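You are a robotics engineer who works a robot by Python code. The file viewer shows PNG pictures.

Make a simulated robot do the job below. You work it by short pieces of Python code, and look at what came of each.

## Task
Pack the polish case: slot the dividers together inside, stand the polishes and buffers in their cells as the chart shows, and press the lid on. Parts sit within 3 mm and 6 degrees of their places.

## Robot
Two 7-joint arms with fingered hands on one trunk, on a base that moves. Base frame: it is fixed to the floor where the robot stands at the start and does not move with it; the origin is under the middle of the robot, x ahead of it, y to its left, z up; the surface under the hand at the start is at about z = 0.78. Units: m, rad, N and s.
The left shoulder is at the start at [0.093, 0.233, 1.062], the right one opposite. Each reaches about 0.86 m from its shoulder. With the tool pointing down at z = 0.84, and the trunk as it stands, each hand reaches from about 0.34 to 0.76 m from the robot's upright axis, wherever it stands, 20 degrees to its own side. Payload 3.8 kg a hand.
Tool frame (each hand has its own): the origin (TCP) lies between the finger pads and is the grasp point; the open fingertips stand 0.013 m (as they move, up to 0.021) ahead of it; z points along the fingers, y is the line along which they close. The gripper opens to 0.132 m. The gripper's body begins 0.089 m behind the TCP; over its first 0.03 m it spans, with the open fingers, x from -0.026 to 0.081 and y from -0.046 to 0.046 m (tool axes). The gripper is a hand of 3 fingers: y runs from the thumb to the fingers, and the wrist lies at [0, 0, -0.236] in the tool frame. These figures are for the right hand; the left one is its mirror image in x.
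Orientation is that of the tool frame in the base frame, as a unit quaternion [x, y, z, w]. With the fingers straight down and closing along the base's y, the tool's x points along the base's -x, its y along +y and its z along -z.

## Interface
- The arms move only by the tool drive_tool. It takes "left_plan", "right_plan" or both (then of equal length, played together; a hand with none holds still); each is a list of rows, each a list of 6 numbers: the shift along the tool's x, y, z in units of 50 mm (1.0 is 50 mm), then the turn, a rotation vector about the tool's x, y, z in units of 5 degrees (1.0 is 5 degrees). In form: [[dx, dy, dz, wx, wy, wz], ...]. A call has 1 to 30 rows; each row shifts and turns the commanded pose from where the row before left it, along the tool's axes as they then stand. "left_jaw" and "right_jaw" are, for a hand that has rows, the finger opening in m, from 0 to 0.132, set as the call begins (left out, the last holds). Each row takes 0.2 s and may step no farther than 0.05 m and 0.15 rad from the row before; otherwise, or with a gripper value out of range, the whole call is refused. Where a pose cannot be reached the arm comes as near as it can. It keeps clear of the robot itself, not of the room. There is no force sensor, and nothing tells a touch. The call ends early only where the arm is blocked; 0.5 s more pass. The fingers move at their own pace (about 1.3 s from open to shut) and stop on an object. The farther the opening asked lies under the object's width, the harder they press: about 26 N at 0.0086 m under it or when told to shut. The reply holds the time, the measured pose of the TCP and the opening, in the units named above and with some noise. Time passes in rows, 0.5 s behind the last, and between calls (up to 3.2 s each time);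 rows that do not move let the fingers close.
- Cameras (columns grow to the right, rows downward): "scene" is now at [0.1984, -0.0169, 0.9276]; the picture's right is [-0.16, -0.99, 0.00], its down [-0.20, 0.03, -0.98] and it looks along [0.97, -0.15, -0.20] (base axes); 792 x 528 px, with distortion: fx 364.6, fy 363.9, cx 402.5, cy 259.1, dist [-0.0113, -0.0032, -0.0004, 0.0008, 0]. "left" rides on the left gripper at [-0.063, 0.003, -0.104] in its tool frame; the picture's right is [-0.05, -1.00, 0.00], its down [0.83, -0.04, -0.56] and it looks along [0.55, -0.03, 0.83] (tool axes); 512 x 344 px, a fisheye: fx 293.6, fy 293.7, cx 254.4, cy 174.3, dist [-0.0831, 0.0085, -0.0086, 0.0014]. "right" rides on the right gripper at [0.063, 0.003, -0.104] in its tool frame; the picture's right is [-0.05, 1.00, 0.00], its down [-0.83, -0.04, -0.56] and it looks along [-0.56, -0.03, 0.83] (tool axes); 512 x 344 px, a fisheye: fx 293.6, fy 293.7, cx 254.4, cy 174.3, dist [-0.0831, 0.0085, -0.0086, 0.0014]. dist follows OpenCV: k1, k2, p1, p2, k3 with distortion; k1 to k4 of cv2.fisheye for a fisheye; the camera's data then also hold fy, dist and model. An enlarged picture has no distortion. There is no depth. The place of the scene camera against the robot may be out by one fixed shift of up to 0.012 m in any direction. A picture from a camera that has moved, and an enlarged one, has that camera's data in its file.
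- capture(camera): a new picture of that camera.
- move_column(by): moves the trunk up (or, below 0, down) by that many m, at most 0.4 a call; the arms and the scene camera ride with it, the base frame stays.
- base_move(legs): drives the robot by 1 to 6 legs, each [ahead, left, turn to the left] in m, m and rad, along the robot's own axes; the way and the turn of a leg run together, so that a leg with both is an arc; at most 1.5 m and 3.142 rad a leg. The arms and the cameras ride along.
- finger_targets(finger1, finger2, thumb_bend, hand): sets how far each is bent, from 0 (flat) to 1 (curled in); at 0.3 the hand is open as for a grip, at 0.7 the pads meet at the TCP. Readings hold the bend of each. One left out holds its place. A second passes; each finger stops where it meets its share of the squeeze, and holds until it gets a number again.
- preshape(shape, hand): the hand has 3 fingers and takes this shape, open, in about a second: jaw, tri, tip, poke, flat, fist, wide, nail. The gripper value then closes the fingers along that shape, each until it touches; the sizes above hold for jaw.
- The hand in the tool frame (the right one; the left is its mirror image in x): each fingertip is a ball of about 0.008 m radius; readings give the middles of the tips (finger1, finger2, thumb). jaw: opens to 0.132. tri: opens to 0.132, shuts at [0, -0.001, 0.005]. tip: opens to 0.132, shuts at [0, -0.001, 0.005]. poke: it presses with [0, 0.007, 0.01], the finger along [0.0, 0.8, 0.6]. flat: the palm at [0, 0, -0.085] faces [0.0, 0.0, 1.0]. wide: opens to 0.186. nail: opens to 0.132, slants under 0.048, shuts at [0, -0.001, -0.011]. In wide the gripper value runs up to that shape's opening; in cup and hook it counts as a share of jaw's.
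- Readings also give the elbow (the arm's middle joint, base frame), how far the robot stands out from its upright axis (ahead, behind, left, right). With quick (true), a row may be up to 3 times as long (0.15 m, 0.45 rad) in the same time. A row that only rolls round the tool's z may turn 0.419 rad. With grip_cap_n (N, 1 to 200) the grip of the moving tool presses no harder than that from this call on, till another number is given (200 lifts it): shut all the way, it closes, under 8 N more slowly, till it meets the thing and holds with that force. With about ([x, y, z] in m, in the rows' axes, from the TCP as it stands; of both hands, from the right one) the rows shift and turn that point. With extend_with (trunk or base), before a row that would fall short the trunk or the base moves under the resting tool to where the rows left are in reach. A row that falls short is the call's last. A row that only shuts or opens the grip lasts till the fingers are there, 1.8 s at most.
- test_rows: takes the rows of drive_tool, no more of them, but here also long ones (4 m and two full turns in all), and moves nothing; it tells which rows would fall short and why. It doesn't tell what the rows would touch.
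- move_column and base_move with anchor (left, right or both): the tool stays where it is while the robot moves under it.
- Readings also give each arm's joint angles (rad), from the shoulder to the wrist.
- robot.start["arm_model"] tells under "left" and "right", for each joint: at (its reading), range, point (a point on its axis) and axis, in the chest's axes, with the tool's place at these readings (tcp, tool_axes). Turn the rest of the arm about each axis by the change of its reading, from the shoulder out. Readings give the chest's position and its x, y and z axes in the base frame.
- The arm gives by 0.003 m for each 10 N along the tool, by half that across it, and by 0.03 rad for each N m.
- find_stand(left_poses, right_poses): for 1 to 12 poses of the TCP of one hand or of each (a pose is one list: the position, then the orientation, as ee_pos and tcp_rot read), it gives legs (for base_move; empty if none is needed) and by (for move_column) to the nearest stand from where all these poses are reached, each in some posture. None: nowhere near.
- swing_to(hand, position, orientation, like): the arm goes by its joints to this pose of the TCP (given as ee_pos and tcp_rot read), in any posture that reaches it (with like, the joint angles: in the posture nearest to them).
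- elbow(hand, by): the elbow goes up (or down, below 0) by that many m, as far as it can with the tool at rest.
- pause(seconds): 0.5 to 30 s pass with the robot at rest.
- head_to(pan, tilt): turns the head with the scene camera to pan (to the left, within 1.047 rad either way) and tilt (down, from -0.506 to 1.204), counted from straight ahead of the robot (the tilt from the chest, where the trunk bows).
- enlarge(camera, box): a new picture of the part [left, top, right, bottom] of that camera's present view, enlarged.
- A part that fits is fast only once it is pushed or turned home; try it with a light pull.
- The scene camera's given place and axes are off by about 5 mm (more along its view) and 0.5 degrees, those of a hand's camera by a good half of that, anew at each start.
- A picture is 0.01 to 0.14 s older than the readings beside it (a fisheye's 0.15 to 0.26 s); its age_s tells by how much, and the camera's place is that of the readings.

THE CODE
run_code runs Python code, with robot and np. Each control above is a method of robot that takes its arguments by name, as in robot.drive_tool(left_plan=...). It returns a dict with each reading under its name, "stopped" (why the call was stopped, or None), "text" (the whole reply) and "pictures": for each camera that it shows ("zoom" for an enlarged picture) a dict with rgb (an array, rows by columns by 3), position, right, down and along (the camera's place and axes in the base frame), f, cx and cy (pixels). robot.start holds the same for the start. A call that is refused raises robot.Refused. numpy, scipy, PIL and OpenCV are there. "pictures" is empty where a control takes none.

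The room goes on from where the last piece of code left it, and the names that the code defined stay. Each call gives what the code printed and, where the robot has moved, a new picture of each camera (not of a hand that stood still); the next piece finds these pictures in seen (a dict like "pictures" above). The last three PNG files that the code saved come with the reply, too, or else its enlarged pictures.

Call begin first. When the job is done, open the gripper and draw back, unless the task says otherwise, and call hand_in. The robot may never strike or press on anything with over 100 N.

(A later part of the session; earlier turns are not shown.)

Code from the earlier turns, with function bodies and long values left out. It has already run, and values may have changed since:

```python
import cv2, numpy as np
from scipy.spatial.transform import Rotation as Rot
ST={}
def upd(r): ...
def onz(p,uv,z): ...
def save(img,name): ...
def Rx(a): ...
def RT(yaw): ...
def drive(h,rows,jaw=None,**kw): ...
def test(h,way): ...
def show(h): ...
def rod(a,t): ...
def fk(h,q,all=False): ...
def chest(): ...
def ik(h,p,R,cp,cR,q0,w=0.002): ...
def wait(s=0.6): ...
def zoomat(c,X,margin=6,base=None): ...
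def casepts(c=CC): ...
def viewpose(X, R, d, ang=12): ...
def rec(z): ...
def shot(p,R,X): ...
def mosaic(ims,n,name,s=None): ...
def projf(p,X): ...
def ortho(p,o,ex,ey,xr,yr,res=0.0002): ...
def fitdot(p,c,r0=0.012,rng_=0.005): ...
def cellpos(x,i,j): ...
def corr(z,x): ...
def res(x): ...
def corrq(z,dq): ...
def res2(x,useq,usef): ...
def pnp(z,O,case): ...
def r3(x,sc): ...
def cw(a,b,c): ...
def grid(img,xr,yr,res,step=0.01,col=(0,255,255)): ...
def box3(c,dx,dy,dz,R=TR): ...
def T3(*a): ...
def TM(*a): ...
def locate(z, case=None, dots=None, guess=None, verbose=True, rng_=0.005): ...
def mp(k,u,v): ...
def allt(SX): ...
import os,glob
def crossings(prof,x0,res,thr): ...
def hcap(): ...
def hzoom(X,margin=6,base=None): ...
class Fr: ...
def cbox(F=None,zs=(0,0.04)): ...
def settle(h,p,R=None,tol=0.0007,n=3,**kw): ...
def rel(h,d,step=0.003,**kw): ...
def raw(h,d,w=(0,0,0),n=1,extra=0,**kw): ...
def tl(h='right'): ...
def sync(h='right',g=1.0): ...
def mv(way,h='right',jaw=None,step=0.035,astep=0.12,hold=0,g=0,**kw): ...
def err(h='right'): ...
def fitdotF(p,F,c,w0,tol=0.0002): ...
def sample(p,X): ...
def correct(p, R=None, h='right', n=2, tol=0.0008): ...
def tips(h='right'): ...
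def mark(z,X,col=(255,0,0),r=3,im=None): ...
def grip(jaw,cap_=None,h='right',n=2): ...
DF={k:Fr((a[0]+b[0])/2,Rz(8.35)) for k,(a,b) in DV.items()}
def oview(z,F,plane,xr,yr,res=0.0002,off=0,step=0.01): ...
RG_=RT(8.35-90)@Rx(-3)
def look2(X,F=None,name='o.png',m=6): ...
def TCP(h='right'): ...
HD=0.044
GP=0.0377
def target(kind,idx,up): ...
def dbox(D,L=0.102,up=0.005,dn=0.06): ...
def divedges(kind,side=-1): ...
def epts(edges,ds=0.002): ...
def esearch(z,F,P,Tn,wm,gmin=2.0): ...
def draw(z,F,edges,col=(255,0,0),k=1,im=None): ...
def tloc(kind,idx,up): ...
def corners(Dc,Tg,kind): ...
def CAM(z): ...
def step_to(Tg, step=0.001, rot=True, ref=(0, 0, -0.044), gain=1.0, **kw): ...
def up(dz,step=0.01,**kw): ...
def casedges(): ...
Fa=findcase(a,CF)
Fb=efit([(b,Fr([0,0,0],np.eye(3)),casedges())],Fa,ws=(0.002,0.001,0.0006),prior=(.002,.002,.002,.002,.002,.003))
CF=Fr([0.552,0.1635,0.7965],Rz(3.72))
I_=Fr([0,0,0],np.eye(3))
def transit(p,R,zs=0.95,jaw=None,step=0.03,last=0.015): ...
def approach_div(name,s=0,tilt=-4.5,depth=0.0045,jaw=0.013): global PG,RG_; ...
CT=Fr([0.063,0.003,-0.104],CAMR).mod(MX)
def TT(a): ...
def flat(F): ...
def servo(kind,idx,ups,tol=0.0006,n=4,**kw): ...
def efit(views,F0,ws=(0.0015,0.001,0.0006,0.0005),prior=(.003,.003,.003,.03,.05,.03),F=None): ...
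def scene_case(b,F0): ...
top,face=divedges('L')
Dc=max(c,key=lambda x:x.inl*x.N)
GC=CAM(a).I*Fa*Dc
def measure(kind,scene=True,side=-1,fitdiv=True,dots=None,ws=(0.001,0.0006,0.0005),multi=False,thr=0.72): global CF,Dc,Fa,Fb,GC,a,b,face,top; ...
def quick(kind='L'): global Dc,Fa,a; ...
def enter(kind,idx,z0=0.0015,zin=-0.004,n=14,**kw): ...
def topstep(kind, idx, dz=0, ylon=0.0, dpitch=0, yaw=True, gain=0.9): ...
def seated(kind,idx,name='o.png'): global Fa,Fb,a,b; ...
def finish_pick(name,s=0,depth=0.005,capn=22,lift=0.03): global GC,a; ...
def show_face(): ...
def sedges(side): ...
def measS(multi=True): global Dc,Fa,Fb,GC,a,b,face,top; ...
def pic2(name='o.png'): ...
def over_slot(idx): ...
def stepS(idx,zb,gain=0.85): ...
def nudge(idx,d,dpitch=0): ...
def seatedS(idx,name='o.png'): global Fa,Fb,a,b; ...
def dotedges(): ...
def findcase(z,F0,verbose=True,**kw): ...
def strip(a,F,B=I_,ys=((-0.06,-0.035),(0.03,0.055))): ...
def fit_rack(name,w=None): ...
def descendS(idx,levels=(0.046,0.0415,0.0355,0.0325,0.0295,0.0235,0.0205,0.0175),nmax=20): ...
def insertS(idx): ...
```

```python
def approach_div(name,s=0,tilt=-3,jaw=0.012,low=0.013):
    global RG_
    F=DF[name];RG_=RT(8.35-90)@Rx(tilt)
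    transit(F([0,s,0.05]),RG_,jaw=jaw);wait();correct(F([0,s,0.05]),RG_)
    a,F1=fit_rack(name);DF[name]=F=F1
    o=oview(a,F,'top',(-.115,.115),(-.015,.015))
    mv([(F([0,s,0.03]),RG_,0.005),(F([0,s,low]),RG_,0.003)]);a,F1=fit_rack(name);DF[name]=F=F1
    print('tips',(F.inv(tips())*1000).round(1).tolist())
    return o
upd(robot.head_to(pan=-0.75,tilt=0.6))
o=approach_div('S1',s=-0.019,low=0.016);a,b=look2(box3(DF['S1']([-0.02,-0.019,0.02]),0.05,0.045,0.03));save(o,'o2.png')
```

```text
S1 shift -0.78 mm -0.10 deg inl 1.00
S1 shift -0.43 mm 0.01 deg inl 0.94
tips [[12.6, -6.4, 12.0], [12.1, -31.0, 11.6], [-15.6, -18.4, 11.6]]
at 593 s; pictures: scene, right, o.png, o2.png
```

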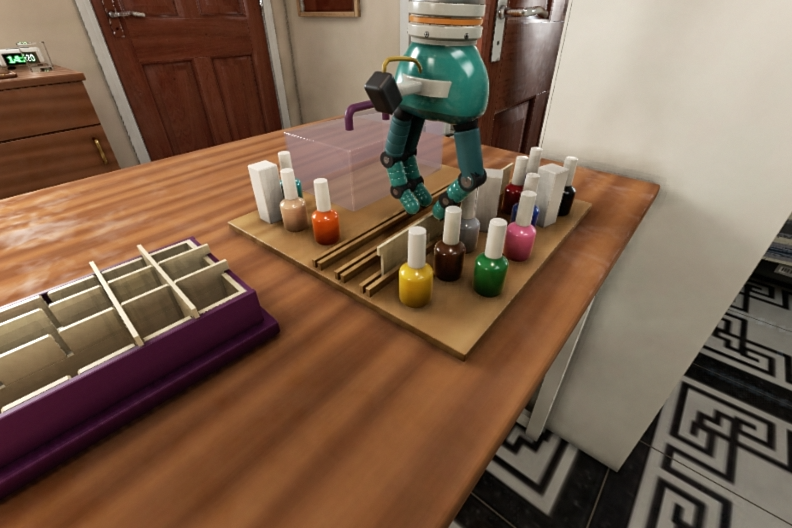

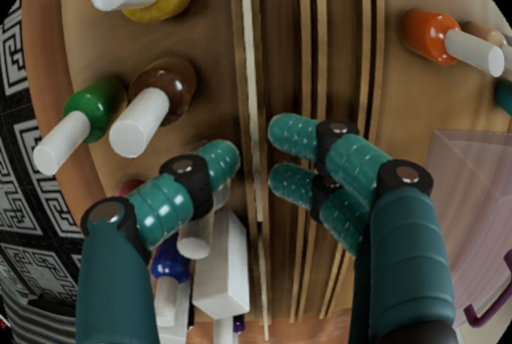

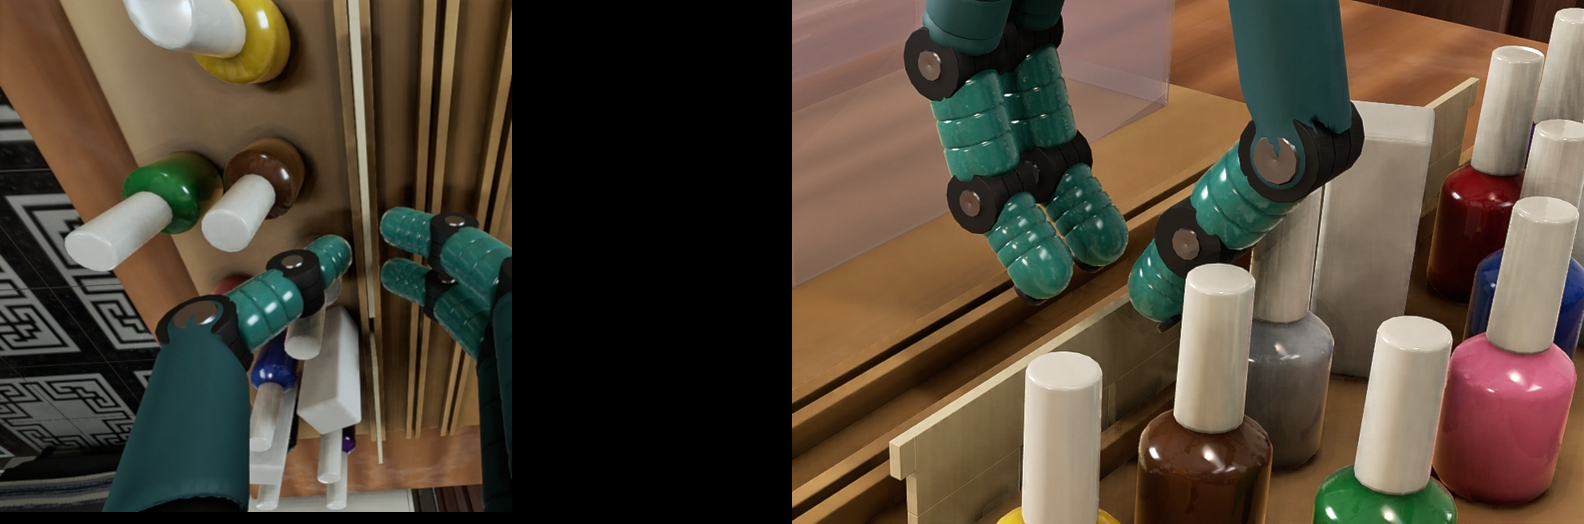

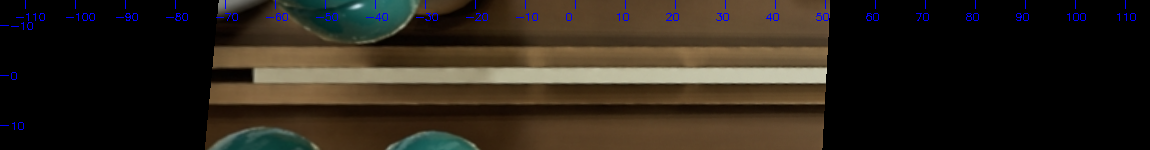

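```python
F=DF['S1'];print(F.inv(onz(a,[[226,226],[303,345]],0.8655))*1000,F.inv(TT(a).t)*1000)
SOFF=0
_strip=strip
def strip(a,F,B=I_): return _strip(a,F,B,ys=((max(-0.06,SOFF-0.06),max(-0.04,SOFF-0.035)),(min(0.04,SOFF+0.03),min(0.06,SOFF+0.055))))
SOFF=-0.019
cl=F.inv(onz(a,[[226,226],[303,345]],0.8655))[:,1]
if min(abs(cl+0.019))>0.022:
    finish_pick('S1',s=-0.019,lift=0.05);a,b=look2(box3(DF['S1'].t+[0,0,0.02],0.04,0.07,0.04),name='o2.png')
```

```text
[[-44.3033   7.3674  31.4994]
 [-30.0336 -48.1686  31.4994]] [ -0.9762 -17.6822  15.9258]
S1 shift -0.03 mm -0.01 deg inl 0.94
d [  2.1  -0.9 -11.6]
S1 shift 0.43 mm -0.02 deg inl 0.98
d [-0.8  0.2 -4.4]
S1 shift 1.22 mm 2.79 deg inl 0.54
tcp in divider [ -1.2 -19.5  -0. ]
gap 0.0007 [[0.0129, 0.0065, 0.0046], [-0.0116, 0.0066, 0.0033], [-0.0001, -0.0061, 0.0028]]
in tool t=[19.52  0.44 -0.1 ] rpy=[-179.71   -2.89   89.49] 0.8666666666666667
at 604 s; pictures: scene, right, o2.png
```

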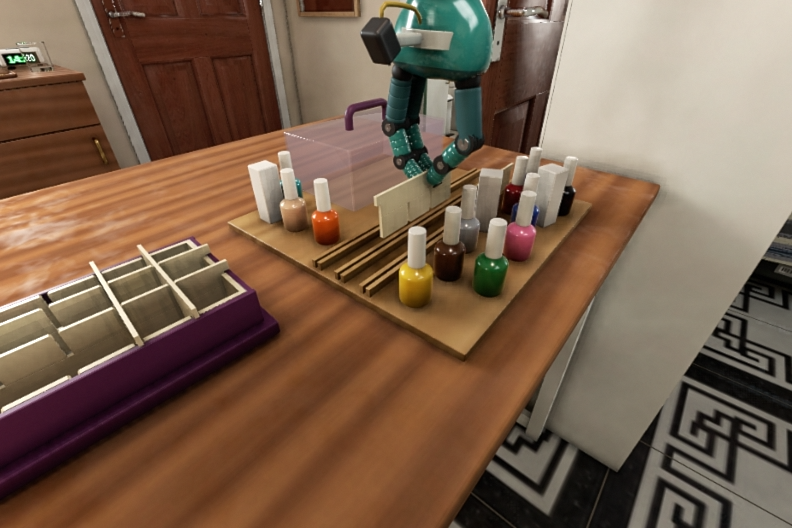

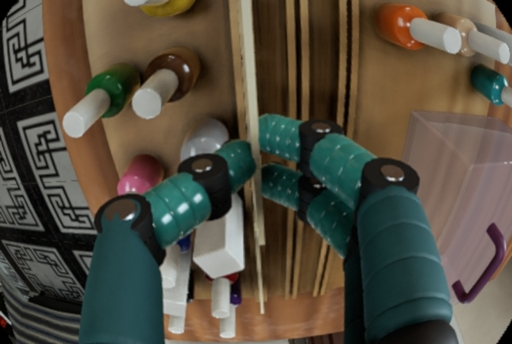

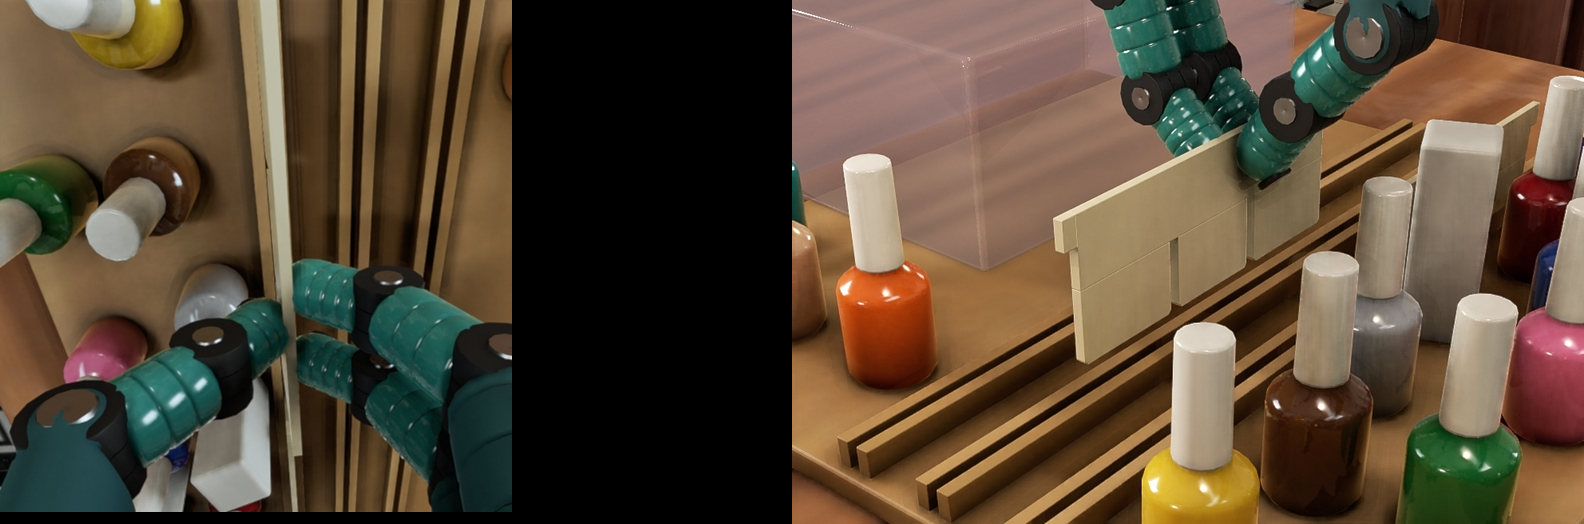

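```python
show_face();os.replace('o.png','o2.png');over_slot(0.5)
```

```text
multi [0.78, 0.76, 0.68, 0.65, 0.8, 0.77, 0.72, 0.76, 0.7, 0.73]
  slip t=[ 0.07 -1.8   1.32] rpy=[-0.2   6.36 -0.48] inl 0.80
  case t=[551.4  163.   796.58] rpy=[-0.02 -0.01  3.74] n 5 e 0.06 | scene inl 1.00
  multi [0.8, 0.76, 0.72, 0.65, 0.8, 0.75, 0.7, 0.71, 0.66, 0.67]
  slip t=[-0.17 -0.06  1.15] rpy=[-0.12 -1.78 -0.02] inl 0.75
  case t=[551.41 163.09 796.61] rpy=[-0.02 -0.02  3.73] n 5 e 0.05 | scene inl 1.00
t=[17.66  0.61 -2.56] rpy=[179.95  -7.46  89.96]
  slip t=[-0.24  0.22 -0.53] rpy=[-0.71 -2.74  0.13] inl [0.77, 0.76, 0.71, 0.78, 0.89, 0.76, 0.86]
  case t=[549.44 163.67 795.28] rpy=[ 0.07 -0.    3.68] n 7 e 0.06 scene 1.00
  slip t=[-0.03 -0.31  0.64] rpy=[ 0.76  0.01 -0.01] inl [0.81, 0.91, 0.52, 0.81, 0.67, 0.79, 0.8]
  case t=[551.94 162.15 796.41] rpy=[ 0.01 -0.01  3.73] n 7 e 0.05 scene 1.00
  err t=[0.96 0.43 5.34] rpy=[ 0.64 -0.07 -0.18] bottom corners [[1.2, 0.91, 6.0], [0.83, 0.92, 4.69]]
at 618 s; pictures: scene, right, o2.png, o.png
```

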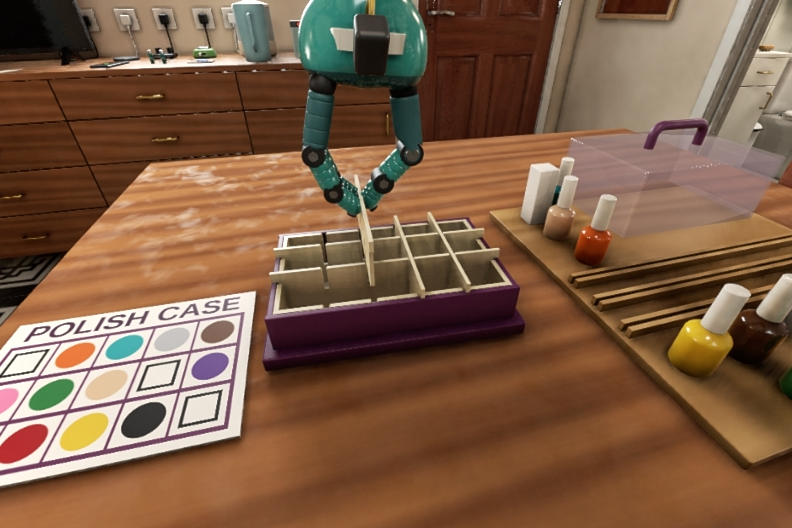

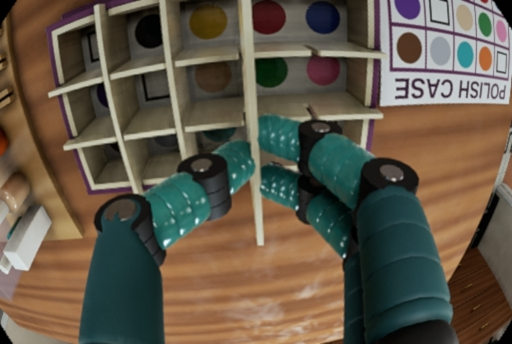

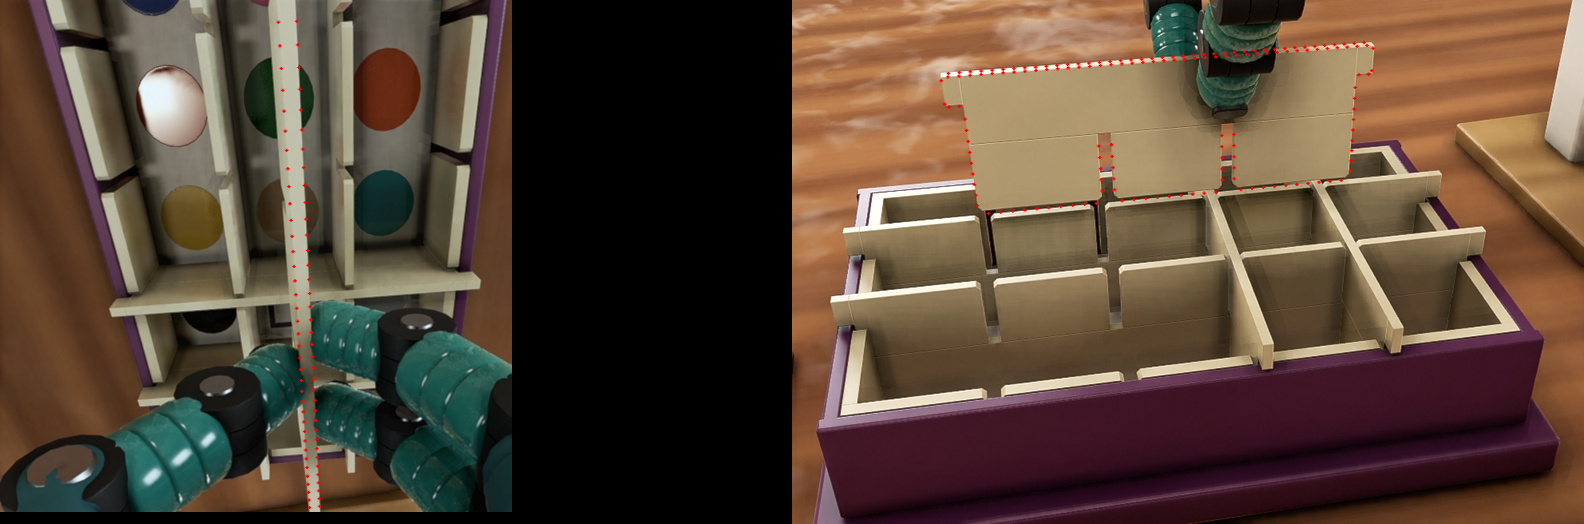

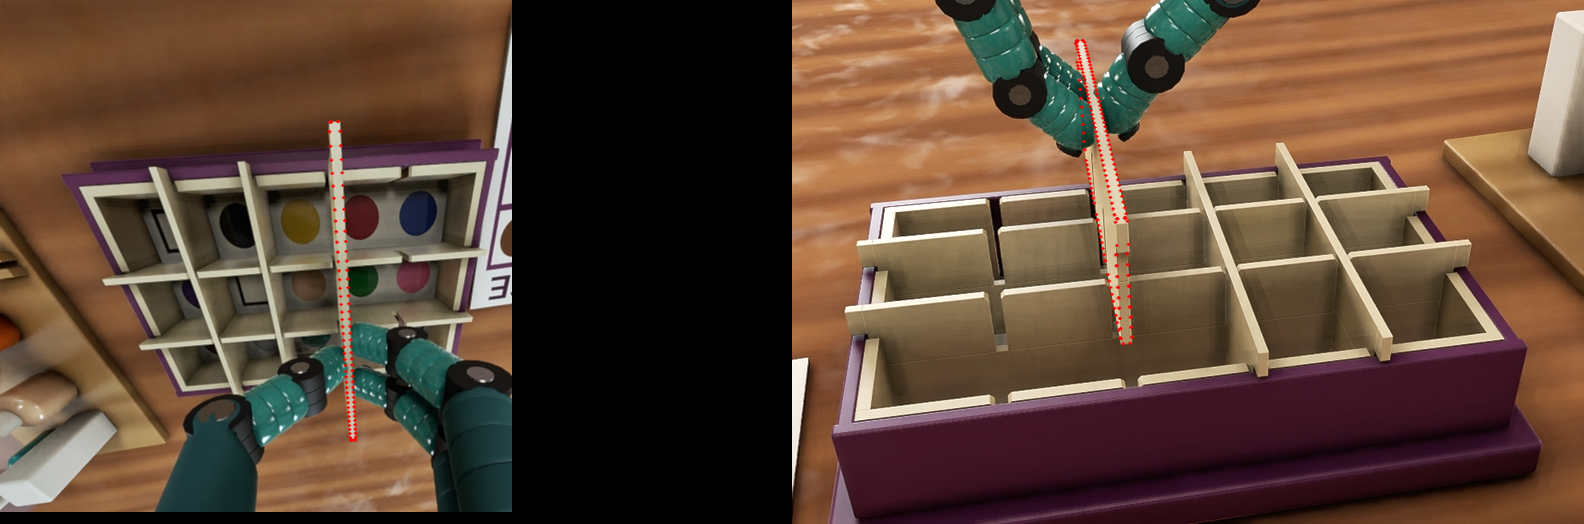

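```python
def insertS(idx,levels=(0.046,0.0415,0.0355,0.0325,0.0295,0.0235,0.0205,0.0185)):
    ok=descendS(idx,levels);pic2('o2.png')
    if ok:
        grip(0.010,n=3);up(0.015,0.004);up(0.03);wait();sync();seatedS(idx)
insertS(0.5)
```

```text
err t=[ 0.96  0.43 49.34] rpy=[ 0.64 -0.07 -0.18] bottom corners [[1.2, 0.91, 50.0], [0.83, 0.92, 48.69]]
aim 46.0
  slip t=[ 0.13  0.29 -0.72] rpy=[-0.69 -0.07  0.02] inl [0.85, 0.58, 0.89, 0.71, 0.89, 0.87, 0.88]
  case t=[550.93 163.64 796.51] rpy=[ 0.03 -0.01  3.68] n 7 e 0.06 scene 1.00
  err t=[ 0.27  0.69 45.12] rpy=[-0.56 -0.21  0.33] bottom corners [[0.1, 0.26, 44.56], [0.77, 0.27, 45.69]]
aim 41.5
  slip t=[-0.17 -0.05  0.2 ] rpy=[ 0.19 -0.06  0.12] inl [0.88, 0.87, 0.69, 0.88, 0.76, 0.87, 0.8]
  case t=[551.59 162.37 796.07] rpy=[ 0.03 -0.02  3.74] n 7 e 0.06 scene 1.00
  err t=[-0.69 -0.37 42.83] rpy=[ 0.09 -0.33 -0.02] bottom corners [[-0.42, -0.29, 42.93], [-0.46, -0.29, 42.74]]
aim 41.5
  slip t=[ 0.09 -0.02 -0.05] rpy=[0.06 0.   0.  ] inl [0.89, 0.61, 0.88, 0.69, 0.87, 0.88, 0.88]
  case t=[551.65 163.67 796.84] rpy=[ 0.06 -0.01  3.66] n 7 e 0.07 scene 1.00
  err t=[ 0.41 -0.42 40.54] rpy=[ 0.11 -0.36 -0.01] bottom corners [[0.71, -0.34, 40.65], [0.68, -0.34, 40.43]]
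aim 35.5
  slip t=[-0.12  0.01  0.12] rpy=[-0.03 -0.08  0.01] inl [0.87, 0.86, 0.66, 0.87, 0.8, 0.84, 0.89]
  case t=[552.74 164.42 796.17] rpy=[ 0.05 -0.01  3.63] n 7 e 0.05 scene 1.00
  err t=[-2.09 -0.9  35.39] rpy=[ 0.12 -0.38 -0.02] bottom corners [[-1.78, -0.8, 35.52], [-1.83, -0.8, 35.26]]
aim 35.4
  slip t=[-0.05  0.02 -0.07] rpy=[ 0.06  0.02 -0.  ] inl [0.84, 0.84, 0.7, 0.81, 0.69, 0.85, 0.84]
  case t=[551.29 163.36 797.75] rpy=[ 0.04 -0.03  3.66] n 7 e 0.08 scene 1.00
  err t=[-0.22  0.86 35.31] rpy=[ 0.1  -0.33 -0.  ] bottom corners [[0.03, 0.94, 35.42], [0.02, 0.94, 35.21]]
aim 35.3
  slip t=[-0.03 -0.01  0.16] rpy=[-0.13  0.02  0.01] inl [0.82, 0.83, 0.54, 0.83, 0.81, 0.83, 0.79]
  case t=[552.19 163.18 796.45] rpy=[ 0.05 -0.01  3.73] n 7 e 0.07 scene 1.00
  err t=[ 0.65 -0.28 35.32] rpy=[ 0.01 -0.3   0.01] bottom corners [[0.88, -0.27, 35.33], [0.89, -0.27, 35.3]]
aim 32.5
  slip t=[ 0.03  0.06 -0.17] rpy=[ 0.04 -0.01 -0.  ] inl [0.85, 0.69, 0.85, 0.78, 0.72, 0.86, 0.83]
  case t=[552.38 162.74 796.11] rpy=[ 0.05 -0.    3.62] n 7 e 0.06 scene 1.00
  err t=[-0.41 -0.16 32.86] rpy=[ 0.1  -0.35 -0.02] bottom corners [[-0.12, -0.08, 32.96], [-0.16, -0.08, 32.76]]
aim 29.5
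  slip t=[ 0.1  -0.02 -0.09] rpy=[ 0.04  0.04 -0.01] inl [0.84, 0.49, 0.85, 0.71, 0.85, 0.84, 0.65]
  case t=[551.29 163.89 796.33] rpy=[ 0.04 -0.02  3.68] n 7 e 0.07 scene 1.00
  err t=[ 0.19  0.12 30.29] rpy=[ 0.12 -0.37 -0.01] bottom corners [[0.48, 0.21, 30.41], [0.46, 0.21, 30.17]]
aim 23.5
  slip t=[-0.2  -0.07  0.07] rpy=[ 0.3  -0.39  0.3 ] inl [0.74, 0.67, 0.62, 0.65, 0.65, 0.74, 0.61]
  case t=[552.21 163.83 796.33] rpy=[ 0.05 -0.02  3.76] n 7 e 0.09 scene 1.00
  err t=[-0.27  0.26 23.14] rpy=[ 0.39 -0.26  0.23] bottom corners [[-0.32, 0.56, 23.54], [0.16, 0.56, 22.74]]
aim 20.5
  slip t=[-0.1   0.06  0.12] rpy=[ 0.    0.02 -0.04] inl [0.75, 0.68, 0.69, 0.68, 0.66, 0.68, 0.74]
  case t=[552.29 163.47 795.85] rpy=[ 0.04 -0.01  3.7 ] n 7 e 0.08 scene 1.00
  err t=[-0.22  0.15 20.64] rpy=[ 0.51 -0.21  0.26] bottom corners [[-0.32, 0.54, 21.17], [0.21, 0.55, 20.11]]
aim 18.5
  slip t=[-0.02 -0.03  0.07] rpy=[0.2  0.24 0.07] inl [0.76, 0.66, 0.54, 0.66, 0.67, 0.71, 0.69]
  case t=[551.09 164.44 796.11] rpy=[ 0.05 -0.04  3.71] n 6 e 0.06 scene 1.00
  err t=[ 0.56 -0.76 18.41] rpy=[0.65 0.12 0.27] bottom corners [[0.19, -0.26, 19.08], [0.74, -0.26, 17.75]]
DOWN
gap 0.0109 [[0.0117, 0.0119, 0.0055], [-0.0117, 0.0118, 0.0049], [-0.0006, -0.0144, 0.0037]]
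seat 0.5 t=[ 0.09  0.19 -0.09] rpy=[-0.17  0.    0.28] inl [0.79, 0.78, 0.78, 0.68, 0.83, 0.88]
at 641 s; pictures: scene, right, o2.png, o.png
```

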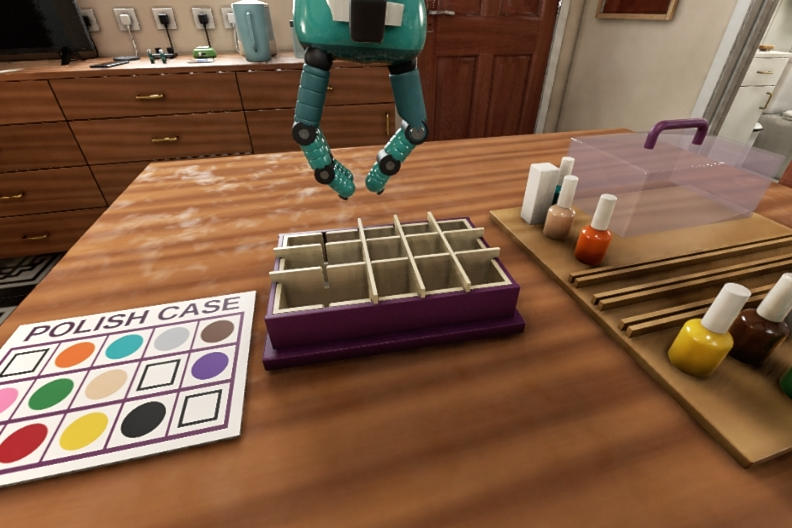

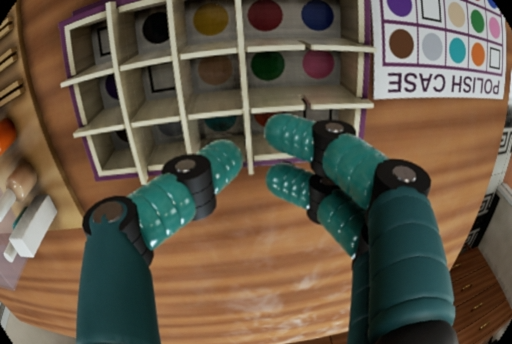

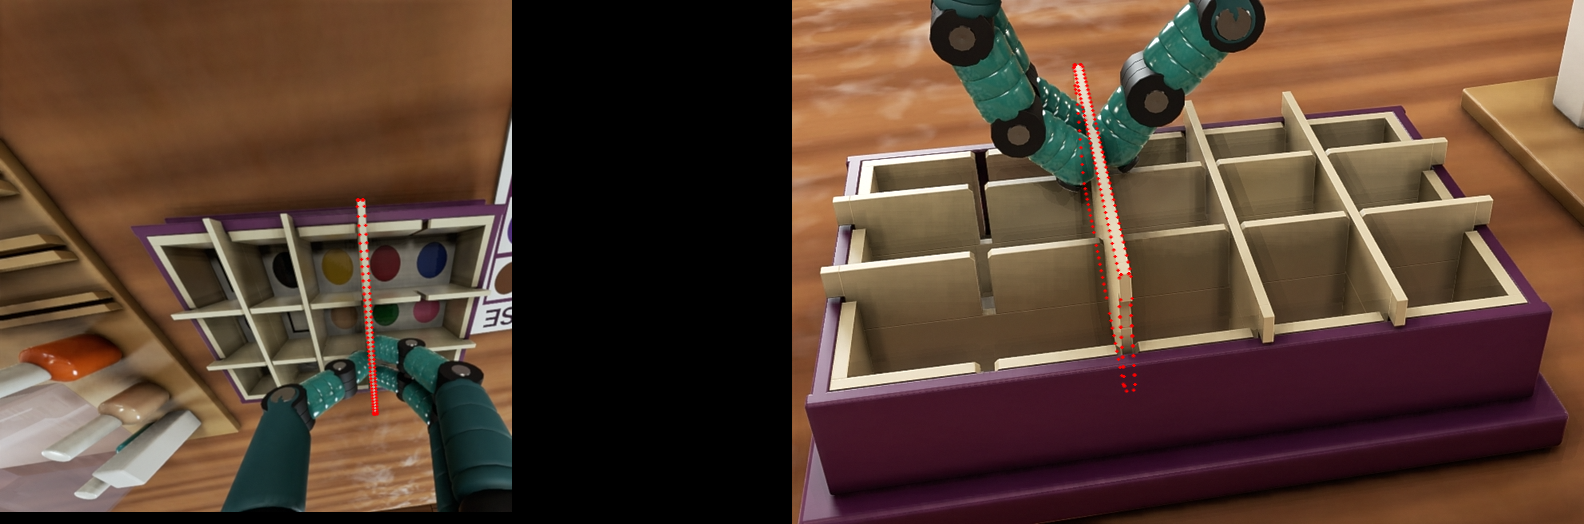

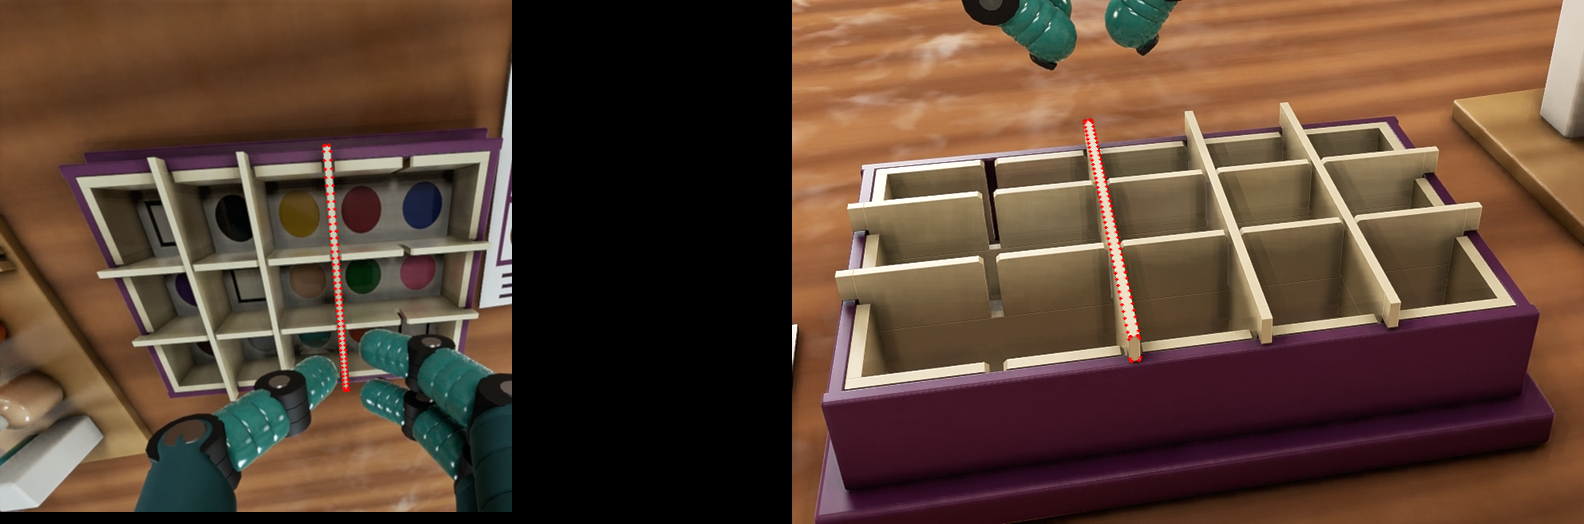

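```python
SOFF=0.022
upd(robot.head_to(pan=-0.79,tilt=0.55))
o=approach_div('S3',s=SOFF,low=0.02);a,b=look2(box3(DF['S3']([-0.02,SOFF,0.02]),0.05,0.045,0.03));save(o,'o2.png')
F=DF['S3'];save(oview(a,F.mod(np.array([0,0,0.0315,0,0,0])),'top',(-.06,.1),(-.07,.02),res=0.0002),'o3.png')
```

```text
S3 shift -0.23 mm -0.03 deg inl 1.00
S3 shift -0.38 mm -0.11 deg inl 0.95
tips [[14.0, 36.1, 14.8], [14.0, 12.4, 16.1], [-15.5, 23.7, 15.2]]
at 655 s; pictures: scene, right, o.png, o2.png, o3.png
```

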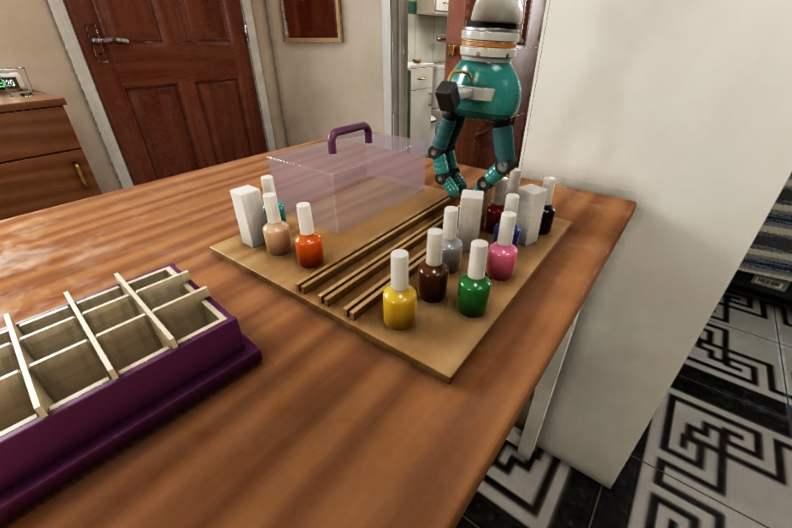

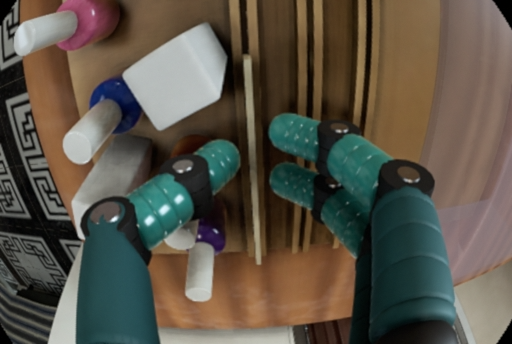

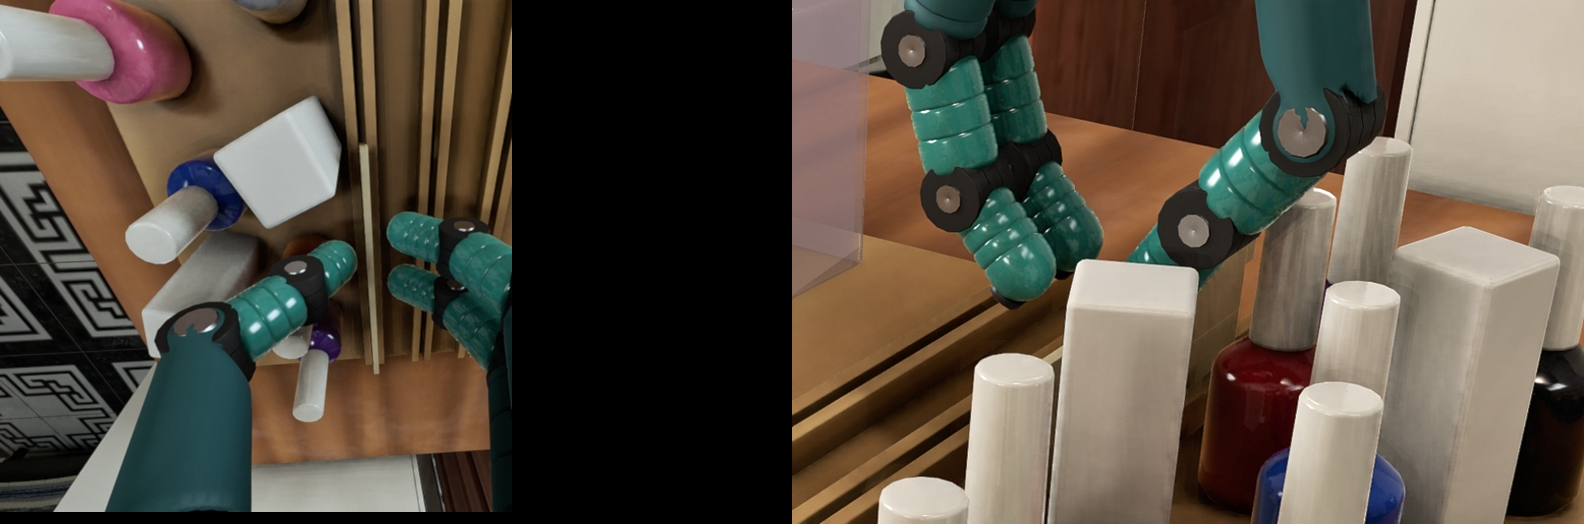

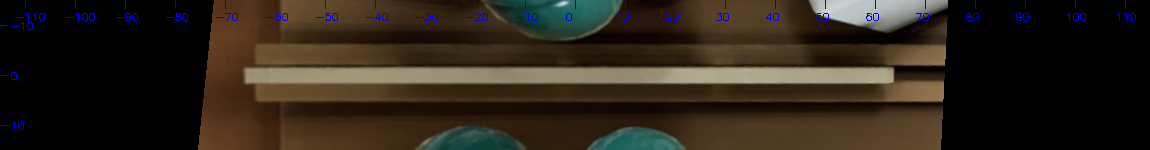

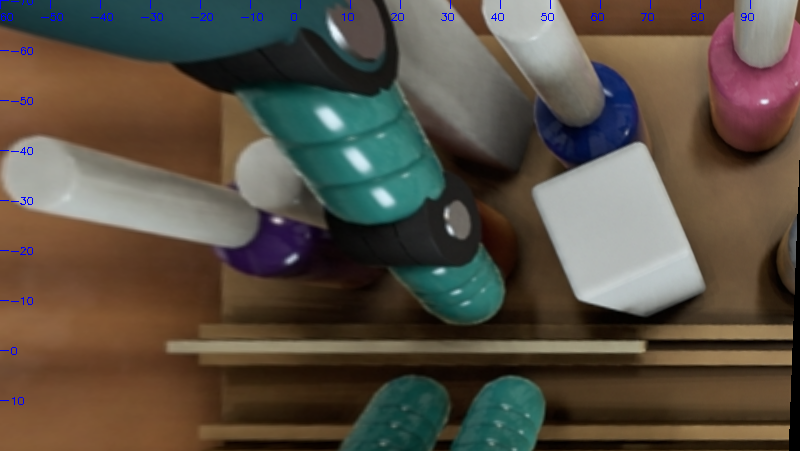

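```python
DF['S3']=DF['S3'].mod(np.array([0,-0.0008,0,0,0,0]));SOFF=0.023
finish_pick('S3',s=SOFF,lift=0.05)
def show_face(h=0.021):
    g=CT*GC;T=CF*Fr([0,0.02,HD+0.044+h],np.eye(3))*g.I
    transit(T.t,T.R,zs=0.94,step=0.025,last=0.008);upd(robot.head_to(pan=-0.12,tilt=0.6))
    measure('S',multi=True);measure('S',multi=True);print(CT*GC)
    mosaic([draw(a,Fa*Dc,top),draw(b,Fb*Dc,top+face)],2,'o2.png')
print(ST['right_finger_gap'])
show_face();over_slot(1.5)
```

```text
S3 shift -0.01 mm 0.00 deg inl 0.92
d [  0.6  -0.5 -14.6]
S3 shift 0.57 mm 0.05 deg inl 0.83
d [ 1.7 -1.9 -4.9]
S3 shift -0.26 mm 0.01 deg inl 1.00
tcp in divider [ 2.6 21.9 -1.2]
gap 0.0013 [[0.0121, 0.0079, 0.0035], [-0.0122, 0.0082, 0.0047], [0.0002, -0.006, 0.0031]]
in tool t=[-21.89   1.28  -1.29] rpy=[-179.99   -3.3    90.33] 0.9256198347107438
0.0013
  multi [0.74, 0.9, 0.72, 0.77, 0.89, 0.9, 0.9, 0.9, 0.9, 0.69]
  slip t=[-0.19  0.44  0.4 ] rpy=[1.41 3.15 0.32] inl 0.90
  case t=[551.28 163.62 796.16] rpy=[-0.04  0.07  3.71] n -1 e 0.78 | scene inl 1.00
  multi [0.83, 0.82, 0.71, 0.78, 0.83, 0.83, 0.83, 0.83, 0.74, 0.72]
  slip t=[-0.   -0.11  0.02] rpy=[-0.13 -0.08 -0.02] inl 0.83
  case t=[551.2  163.61 796.15] rpy=[-0.04  0.05  3.72] n -1 e 0.76 | scene inl 1.00
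t=[-21.57   1.12  -1.72] rpy=[-178.69   -6.37   90.03]
  slip t=[-0.15  0.48  0.04] rpy=[-0.23  0.18 -0.16] inl [0.89, 0.89, 0.67, 0.87, 0.75, 0.75, 0.89]
  case t=[553.21 163.41 796.48] rpy=[-0.04 -0.08  3.59] n -1 e 0.49 scene 1.00
  slip t=[-0.12 -0.14 -0.11] rpy=[ 0.12 -1.35  0.12] inl [0.77, 0.71, 0.7, 0.65, 0.77, 0.72, 0.71]
  case t=[551.07 163.51 796.67] rpy=[-0.05 -0.    3.72] n -1 e 0.69 scene 1.00
  err t=[-0.44  1.22  5.92] rpy=[-0.09 -1.36 -0.03] bottom corners [[0.64, 1.15, 5.83], [0.58, 1.15, 6.03]]
at 682 s; pictures: scene, right, o2.png, o.png
```

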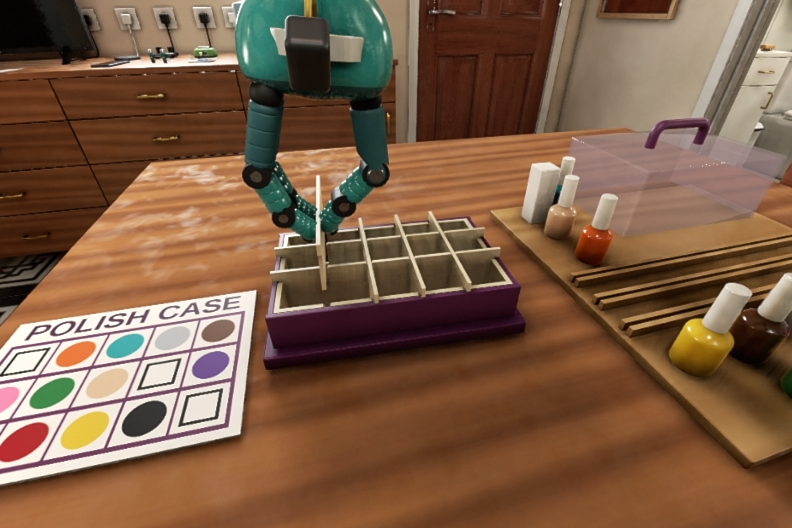

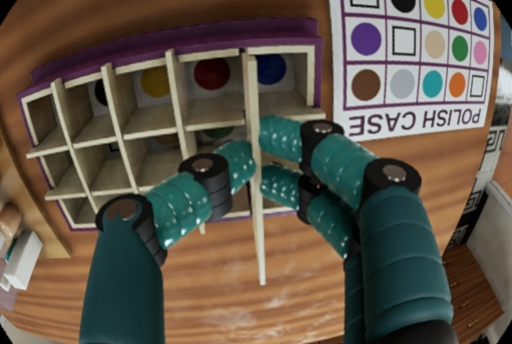

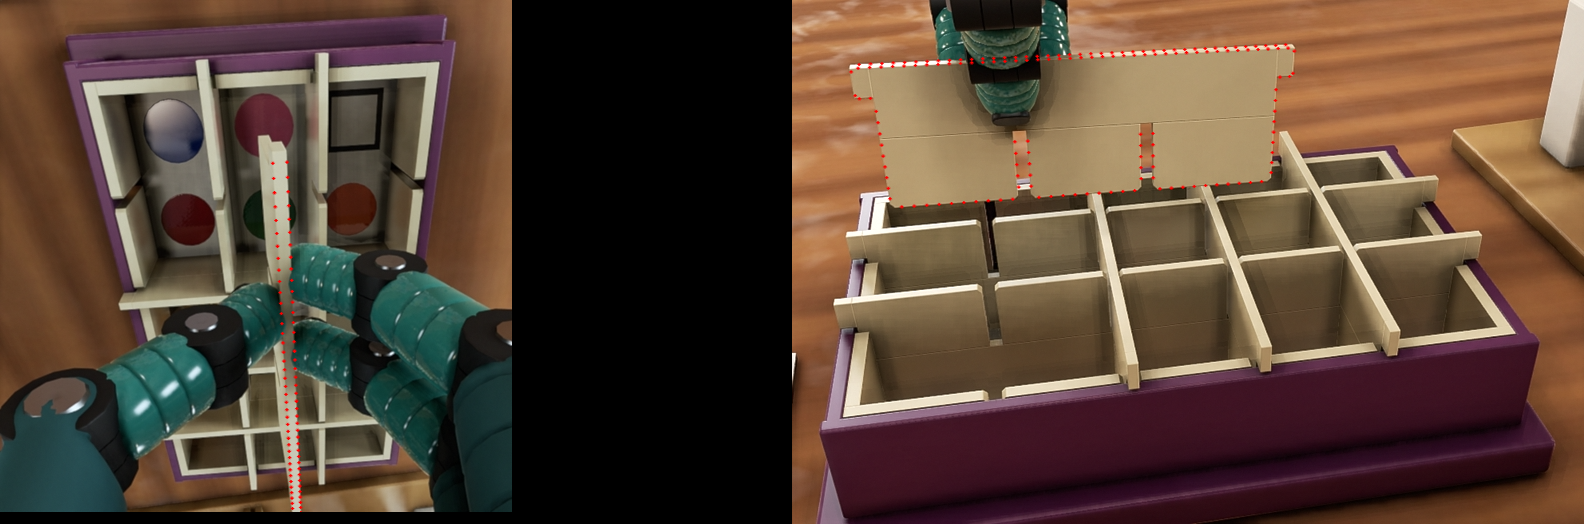

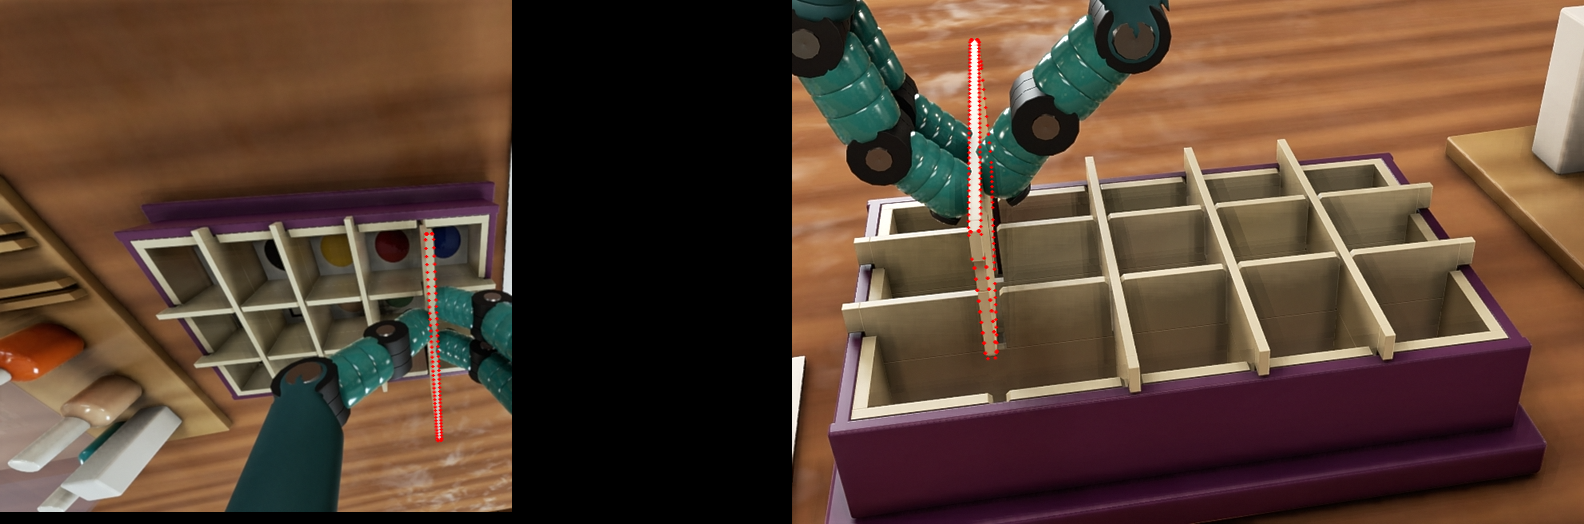

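```python
PLACED=[('L',-.5,0.00036),('L',.5,0.0004),('S',-1.5,-0.00025),('S',-.5,-0.0003),('S',.5,0.0001)]
def gridedges():
    E=[]
    for kind,idx,off in PLACED:
        T0=tloc(kind,idx,0);n=2 if kind=='L' else 1
        for j in range(-n,n+1):
            for x in(-.0015,.0015): E.append((list(T0([x+off,(j-.38)*GP,0])),list(T0([x+off,(j+.38)*GP,0]))))
    return E
def visdots(z,F):
    c=F.inv(z['position']);E=[]
    for e in dotedges():
        P=np.array(e[0]);Q=P+(c-P)*(0.044/c[2]);ce=np.round(P[:2]/GP)*GP
        if np.abs(Q[:2]-ce).max()<0.016: E.append(e)
    return E
def findcase(z,F0,verbose=True,**kw):
    S=[F0.mod(np.array([dx,dy,0,0,0,0])) for dx,dy in[(0,0),(.0015,0),(-.0015,0),(0,.0015),(0,-.0015)]]
    E=casedges()*2+gridedges()+visdots(z,F0)*2
    c=[efit([(z,I_,E)],s_,ws=(0.002,0.001,0.0006),prior=(.002,.002,.002,.001,.001,.002)) for s_ in S]
    F=max(c,key=lambda x:x.inl*x.N);F.n=-1;F.e=F.inl
    if verbose: print('case by edges',F,[round(float(x.inl),2) for x in c])
    return F
measS();save(draw(a,Fa,casedges()+gridedges()+visdots(a,Fa),k=2),'o3.png');insertS(1.5)
```

```text
slip t=[-0.11 -0.08 -0.13] rpy=[-0.11  0.07 -0.01] inl [0.9, 0.88, 0.63, 0.81, 0.79, 0.79, 0.88]
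  case t=[551.05 163.41 796.55] rpy=[ 0.01 -0.07  3.7 ] n -1 e 0.62 scene 1.00
  err t=[-0.34  1.02 49.84] rpy=[-0.13 -1.23 -0.02] bottom corners [[0.63, 0.92, 49.72], [0.58, 0.92, 49.99]]
aim 46.0
  slip t=[-0.06 -0.   -0.01] rpy=[ 0.01 -0.07 -0.01] inl [0.92, 0.8, 0.53, 0.8, 0.91, 0.77, 0.91]
  case t=[551.45 164.36 796.16] rpy=[-0.07 -0.11  3.63] n -1 e 0.63 scene 1.00
  err t=[ 0.13 -0.01 45.55] rpy=[ 0.06 -0.34 -0.02] bottom corners [[0.41, 0.04, 45.61], [0.38, 0.04, 45.49]]
aim 41.5
  slip t=[-0.01  0.05 -0.13] rpy=[-0.03 -0.01  0.03] inl [0.83, 0.43, 0.51, 0.75, 0.85, 0.76, 0.83]
  case t=[550.53 163.56 794.69] rpy=[-0.06 -0.07  3.72] n -1 e 0.50 scene 1.00
  err t=[ 0.1  -0.16 40.89] rpy=[ 0.04 -0.38 -0.02] bottom corners [[0.4, -0.13, 40.93], [0.37, -0.13, 40.85]]
aim 35.5
  slip t=[ 0.03 -0.05  0.01] rpy=[ 0.02 -0.01 -0.01] inl [0.81, 0.57, 0.83, 0.71, 0.81, 0.81, 0.81]
  case t=[550.46 163.56 796.82] rpy=[-0.08 -0.07  3.66] n -1 e 0.58 scene 1.00
  err t=[ 0.22 -0.66 34.61] rpy=[ 0.05 -0.39 -0.  ] bottom corners [[0.53, -0.63, 34.66], [0.52, -0.63, 34.56]]
aim 32.5
  slip t=[ 0.05 -0.16  0.07] rpy=[-0.05  0.03 -0.11] inl [0.84, 0.44, 0.81, 0.76, 0.83, 0.76, 0.79]
  case t=[551.6  164.33 795.15] rpy=[0.01 0.   3.6 ] n -1 e 0.67 scene 1.00
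  err t=[ 0.36  0.27 32.59] rpy=[-0.02 -0.37 -0.11] bottom corners [[0.76, 0.26, 32.57], [0.53, 0.26, 32.61]]
aim 29.5
  slip t=[0.   0.08 0.06] rpy=[ 0.01 -0.59  0.11] inl [0.77, 0.55, 0.79, 0.72, 0.78, 0.77, 0.75]
  case t=[551.37 162.78 796.46] rpy=[-0.12 -0.08  3.68] n -1 e 0.66 scene 1.00
  err t=[-0.64  0.44 30.68] rpy=[-0.01 -0.97 -0.02] bottom corners [[0.13, 0.43, 30.68], [0.09, 0.43, 30.7]]
aim 23.5
  slip t=[-0.01  0.2   0.06] rpy=[ 0.01 -0.66  0.04] inl [0.76, 0.7, 0.55, 0.67, 0.76, 0.76, 0.75]
  case t=[551.43 163.86 796.29] rpy=[-0.02 -0.05  3.67] n -1 e 0.66 scene 1.00
  err t=[-0.95 -0.2  23.43] rpy=[-0.04 -1.65  0.05] bottom corners [[0.27, -0.23, 23.41], [0.37, -0.23, 23.48]]
aim 20.5
  slip t=[ 0.   -0.12 -0.1 ] rpy=[ 0.06  1.16 -0.02] inl [0.76, 0.54, 0.53, 0.77, 0.73, 0.72, 0.76]
  case t=[551.64 163.64 796.29] rpy=[-0.02 -0.06  3.64] n -1 e 0.67 scene 1.00
  err t=[ 0.58  0.01 19.21] rpy=[ 0.05 -0.45  0.01] bottom corners [[0.91, 0.04, 19.26], [0.94, 0.04, 19.17]]
DOWN
gap 0.0091 [[0.0121, 0.013, 0.0053], [-0.012, 0.0123, 0.0044], [0.0, -0.0145, 0.004]]
seat 1.5 t=[0.39 0.7  2.27] rpy=[ 0.04 -0.16  0.01] inl [0.81, 0.85, 0.84, 0.64, 0.5, 0.8]
at 700 s; pictures: scene, right, o3.png, o2.png, o.png
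```

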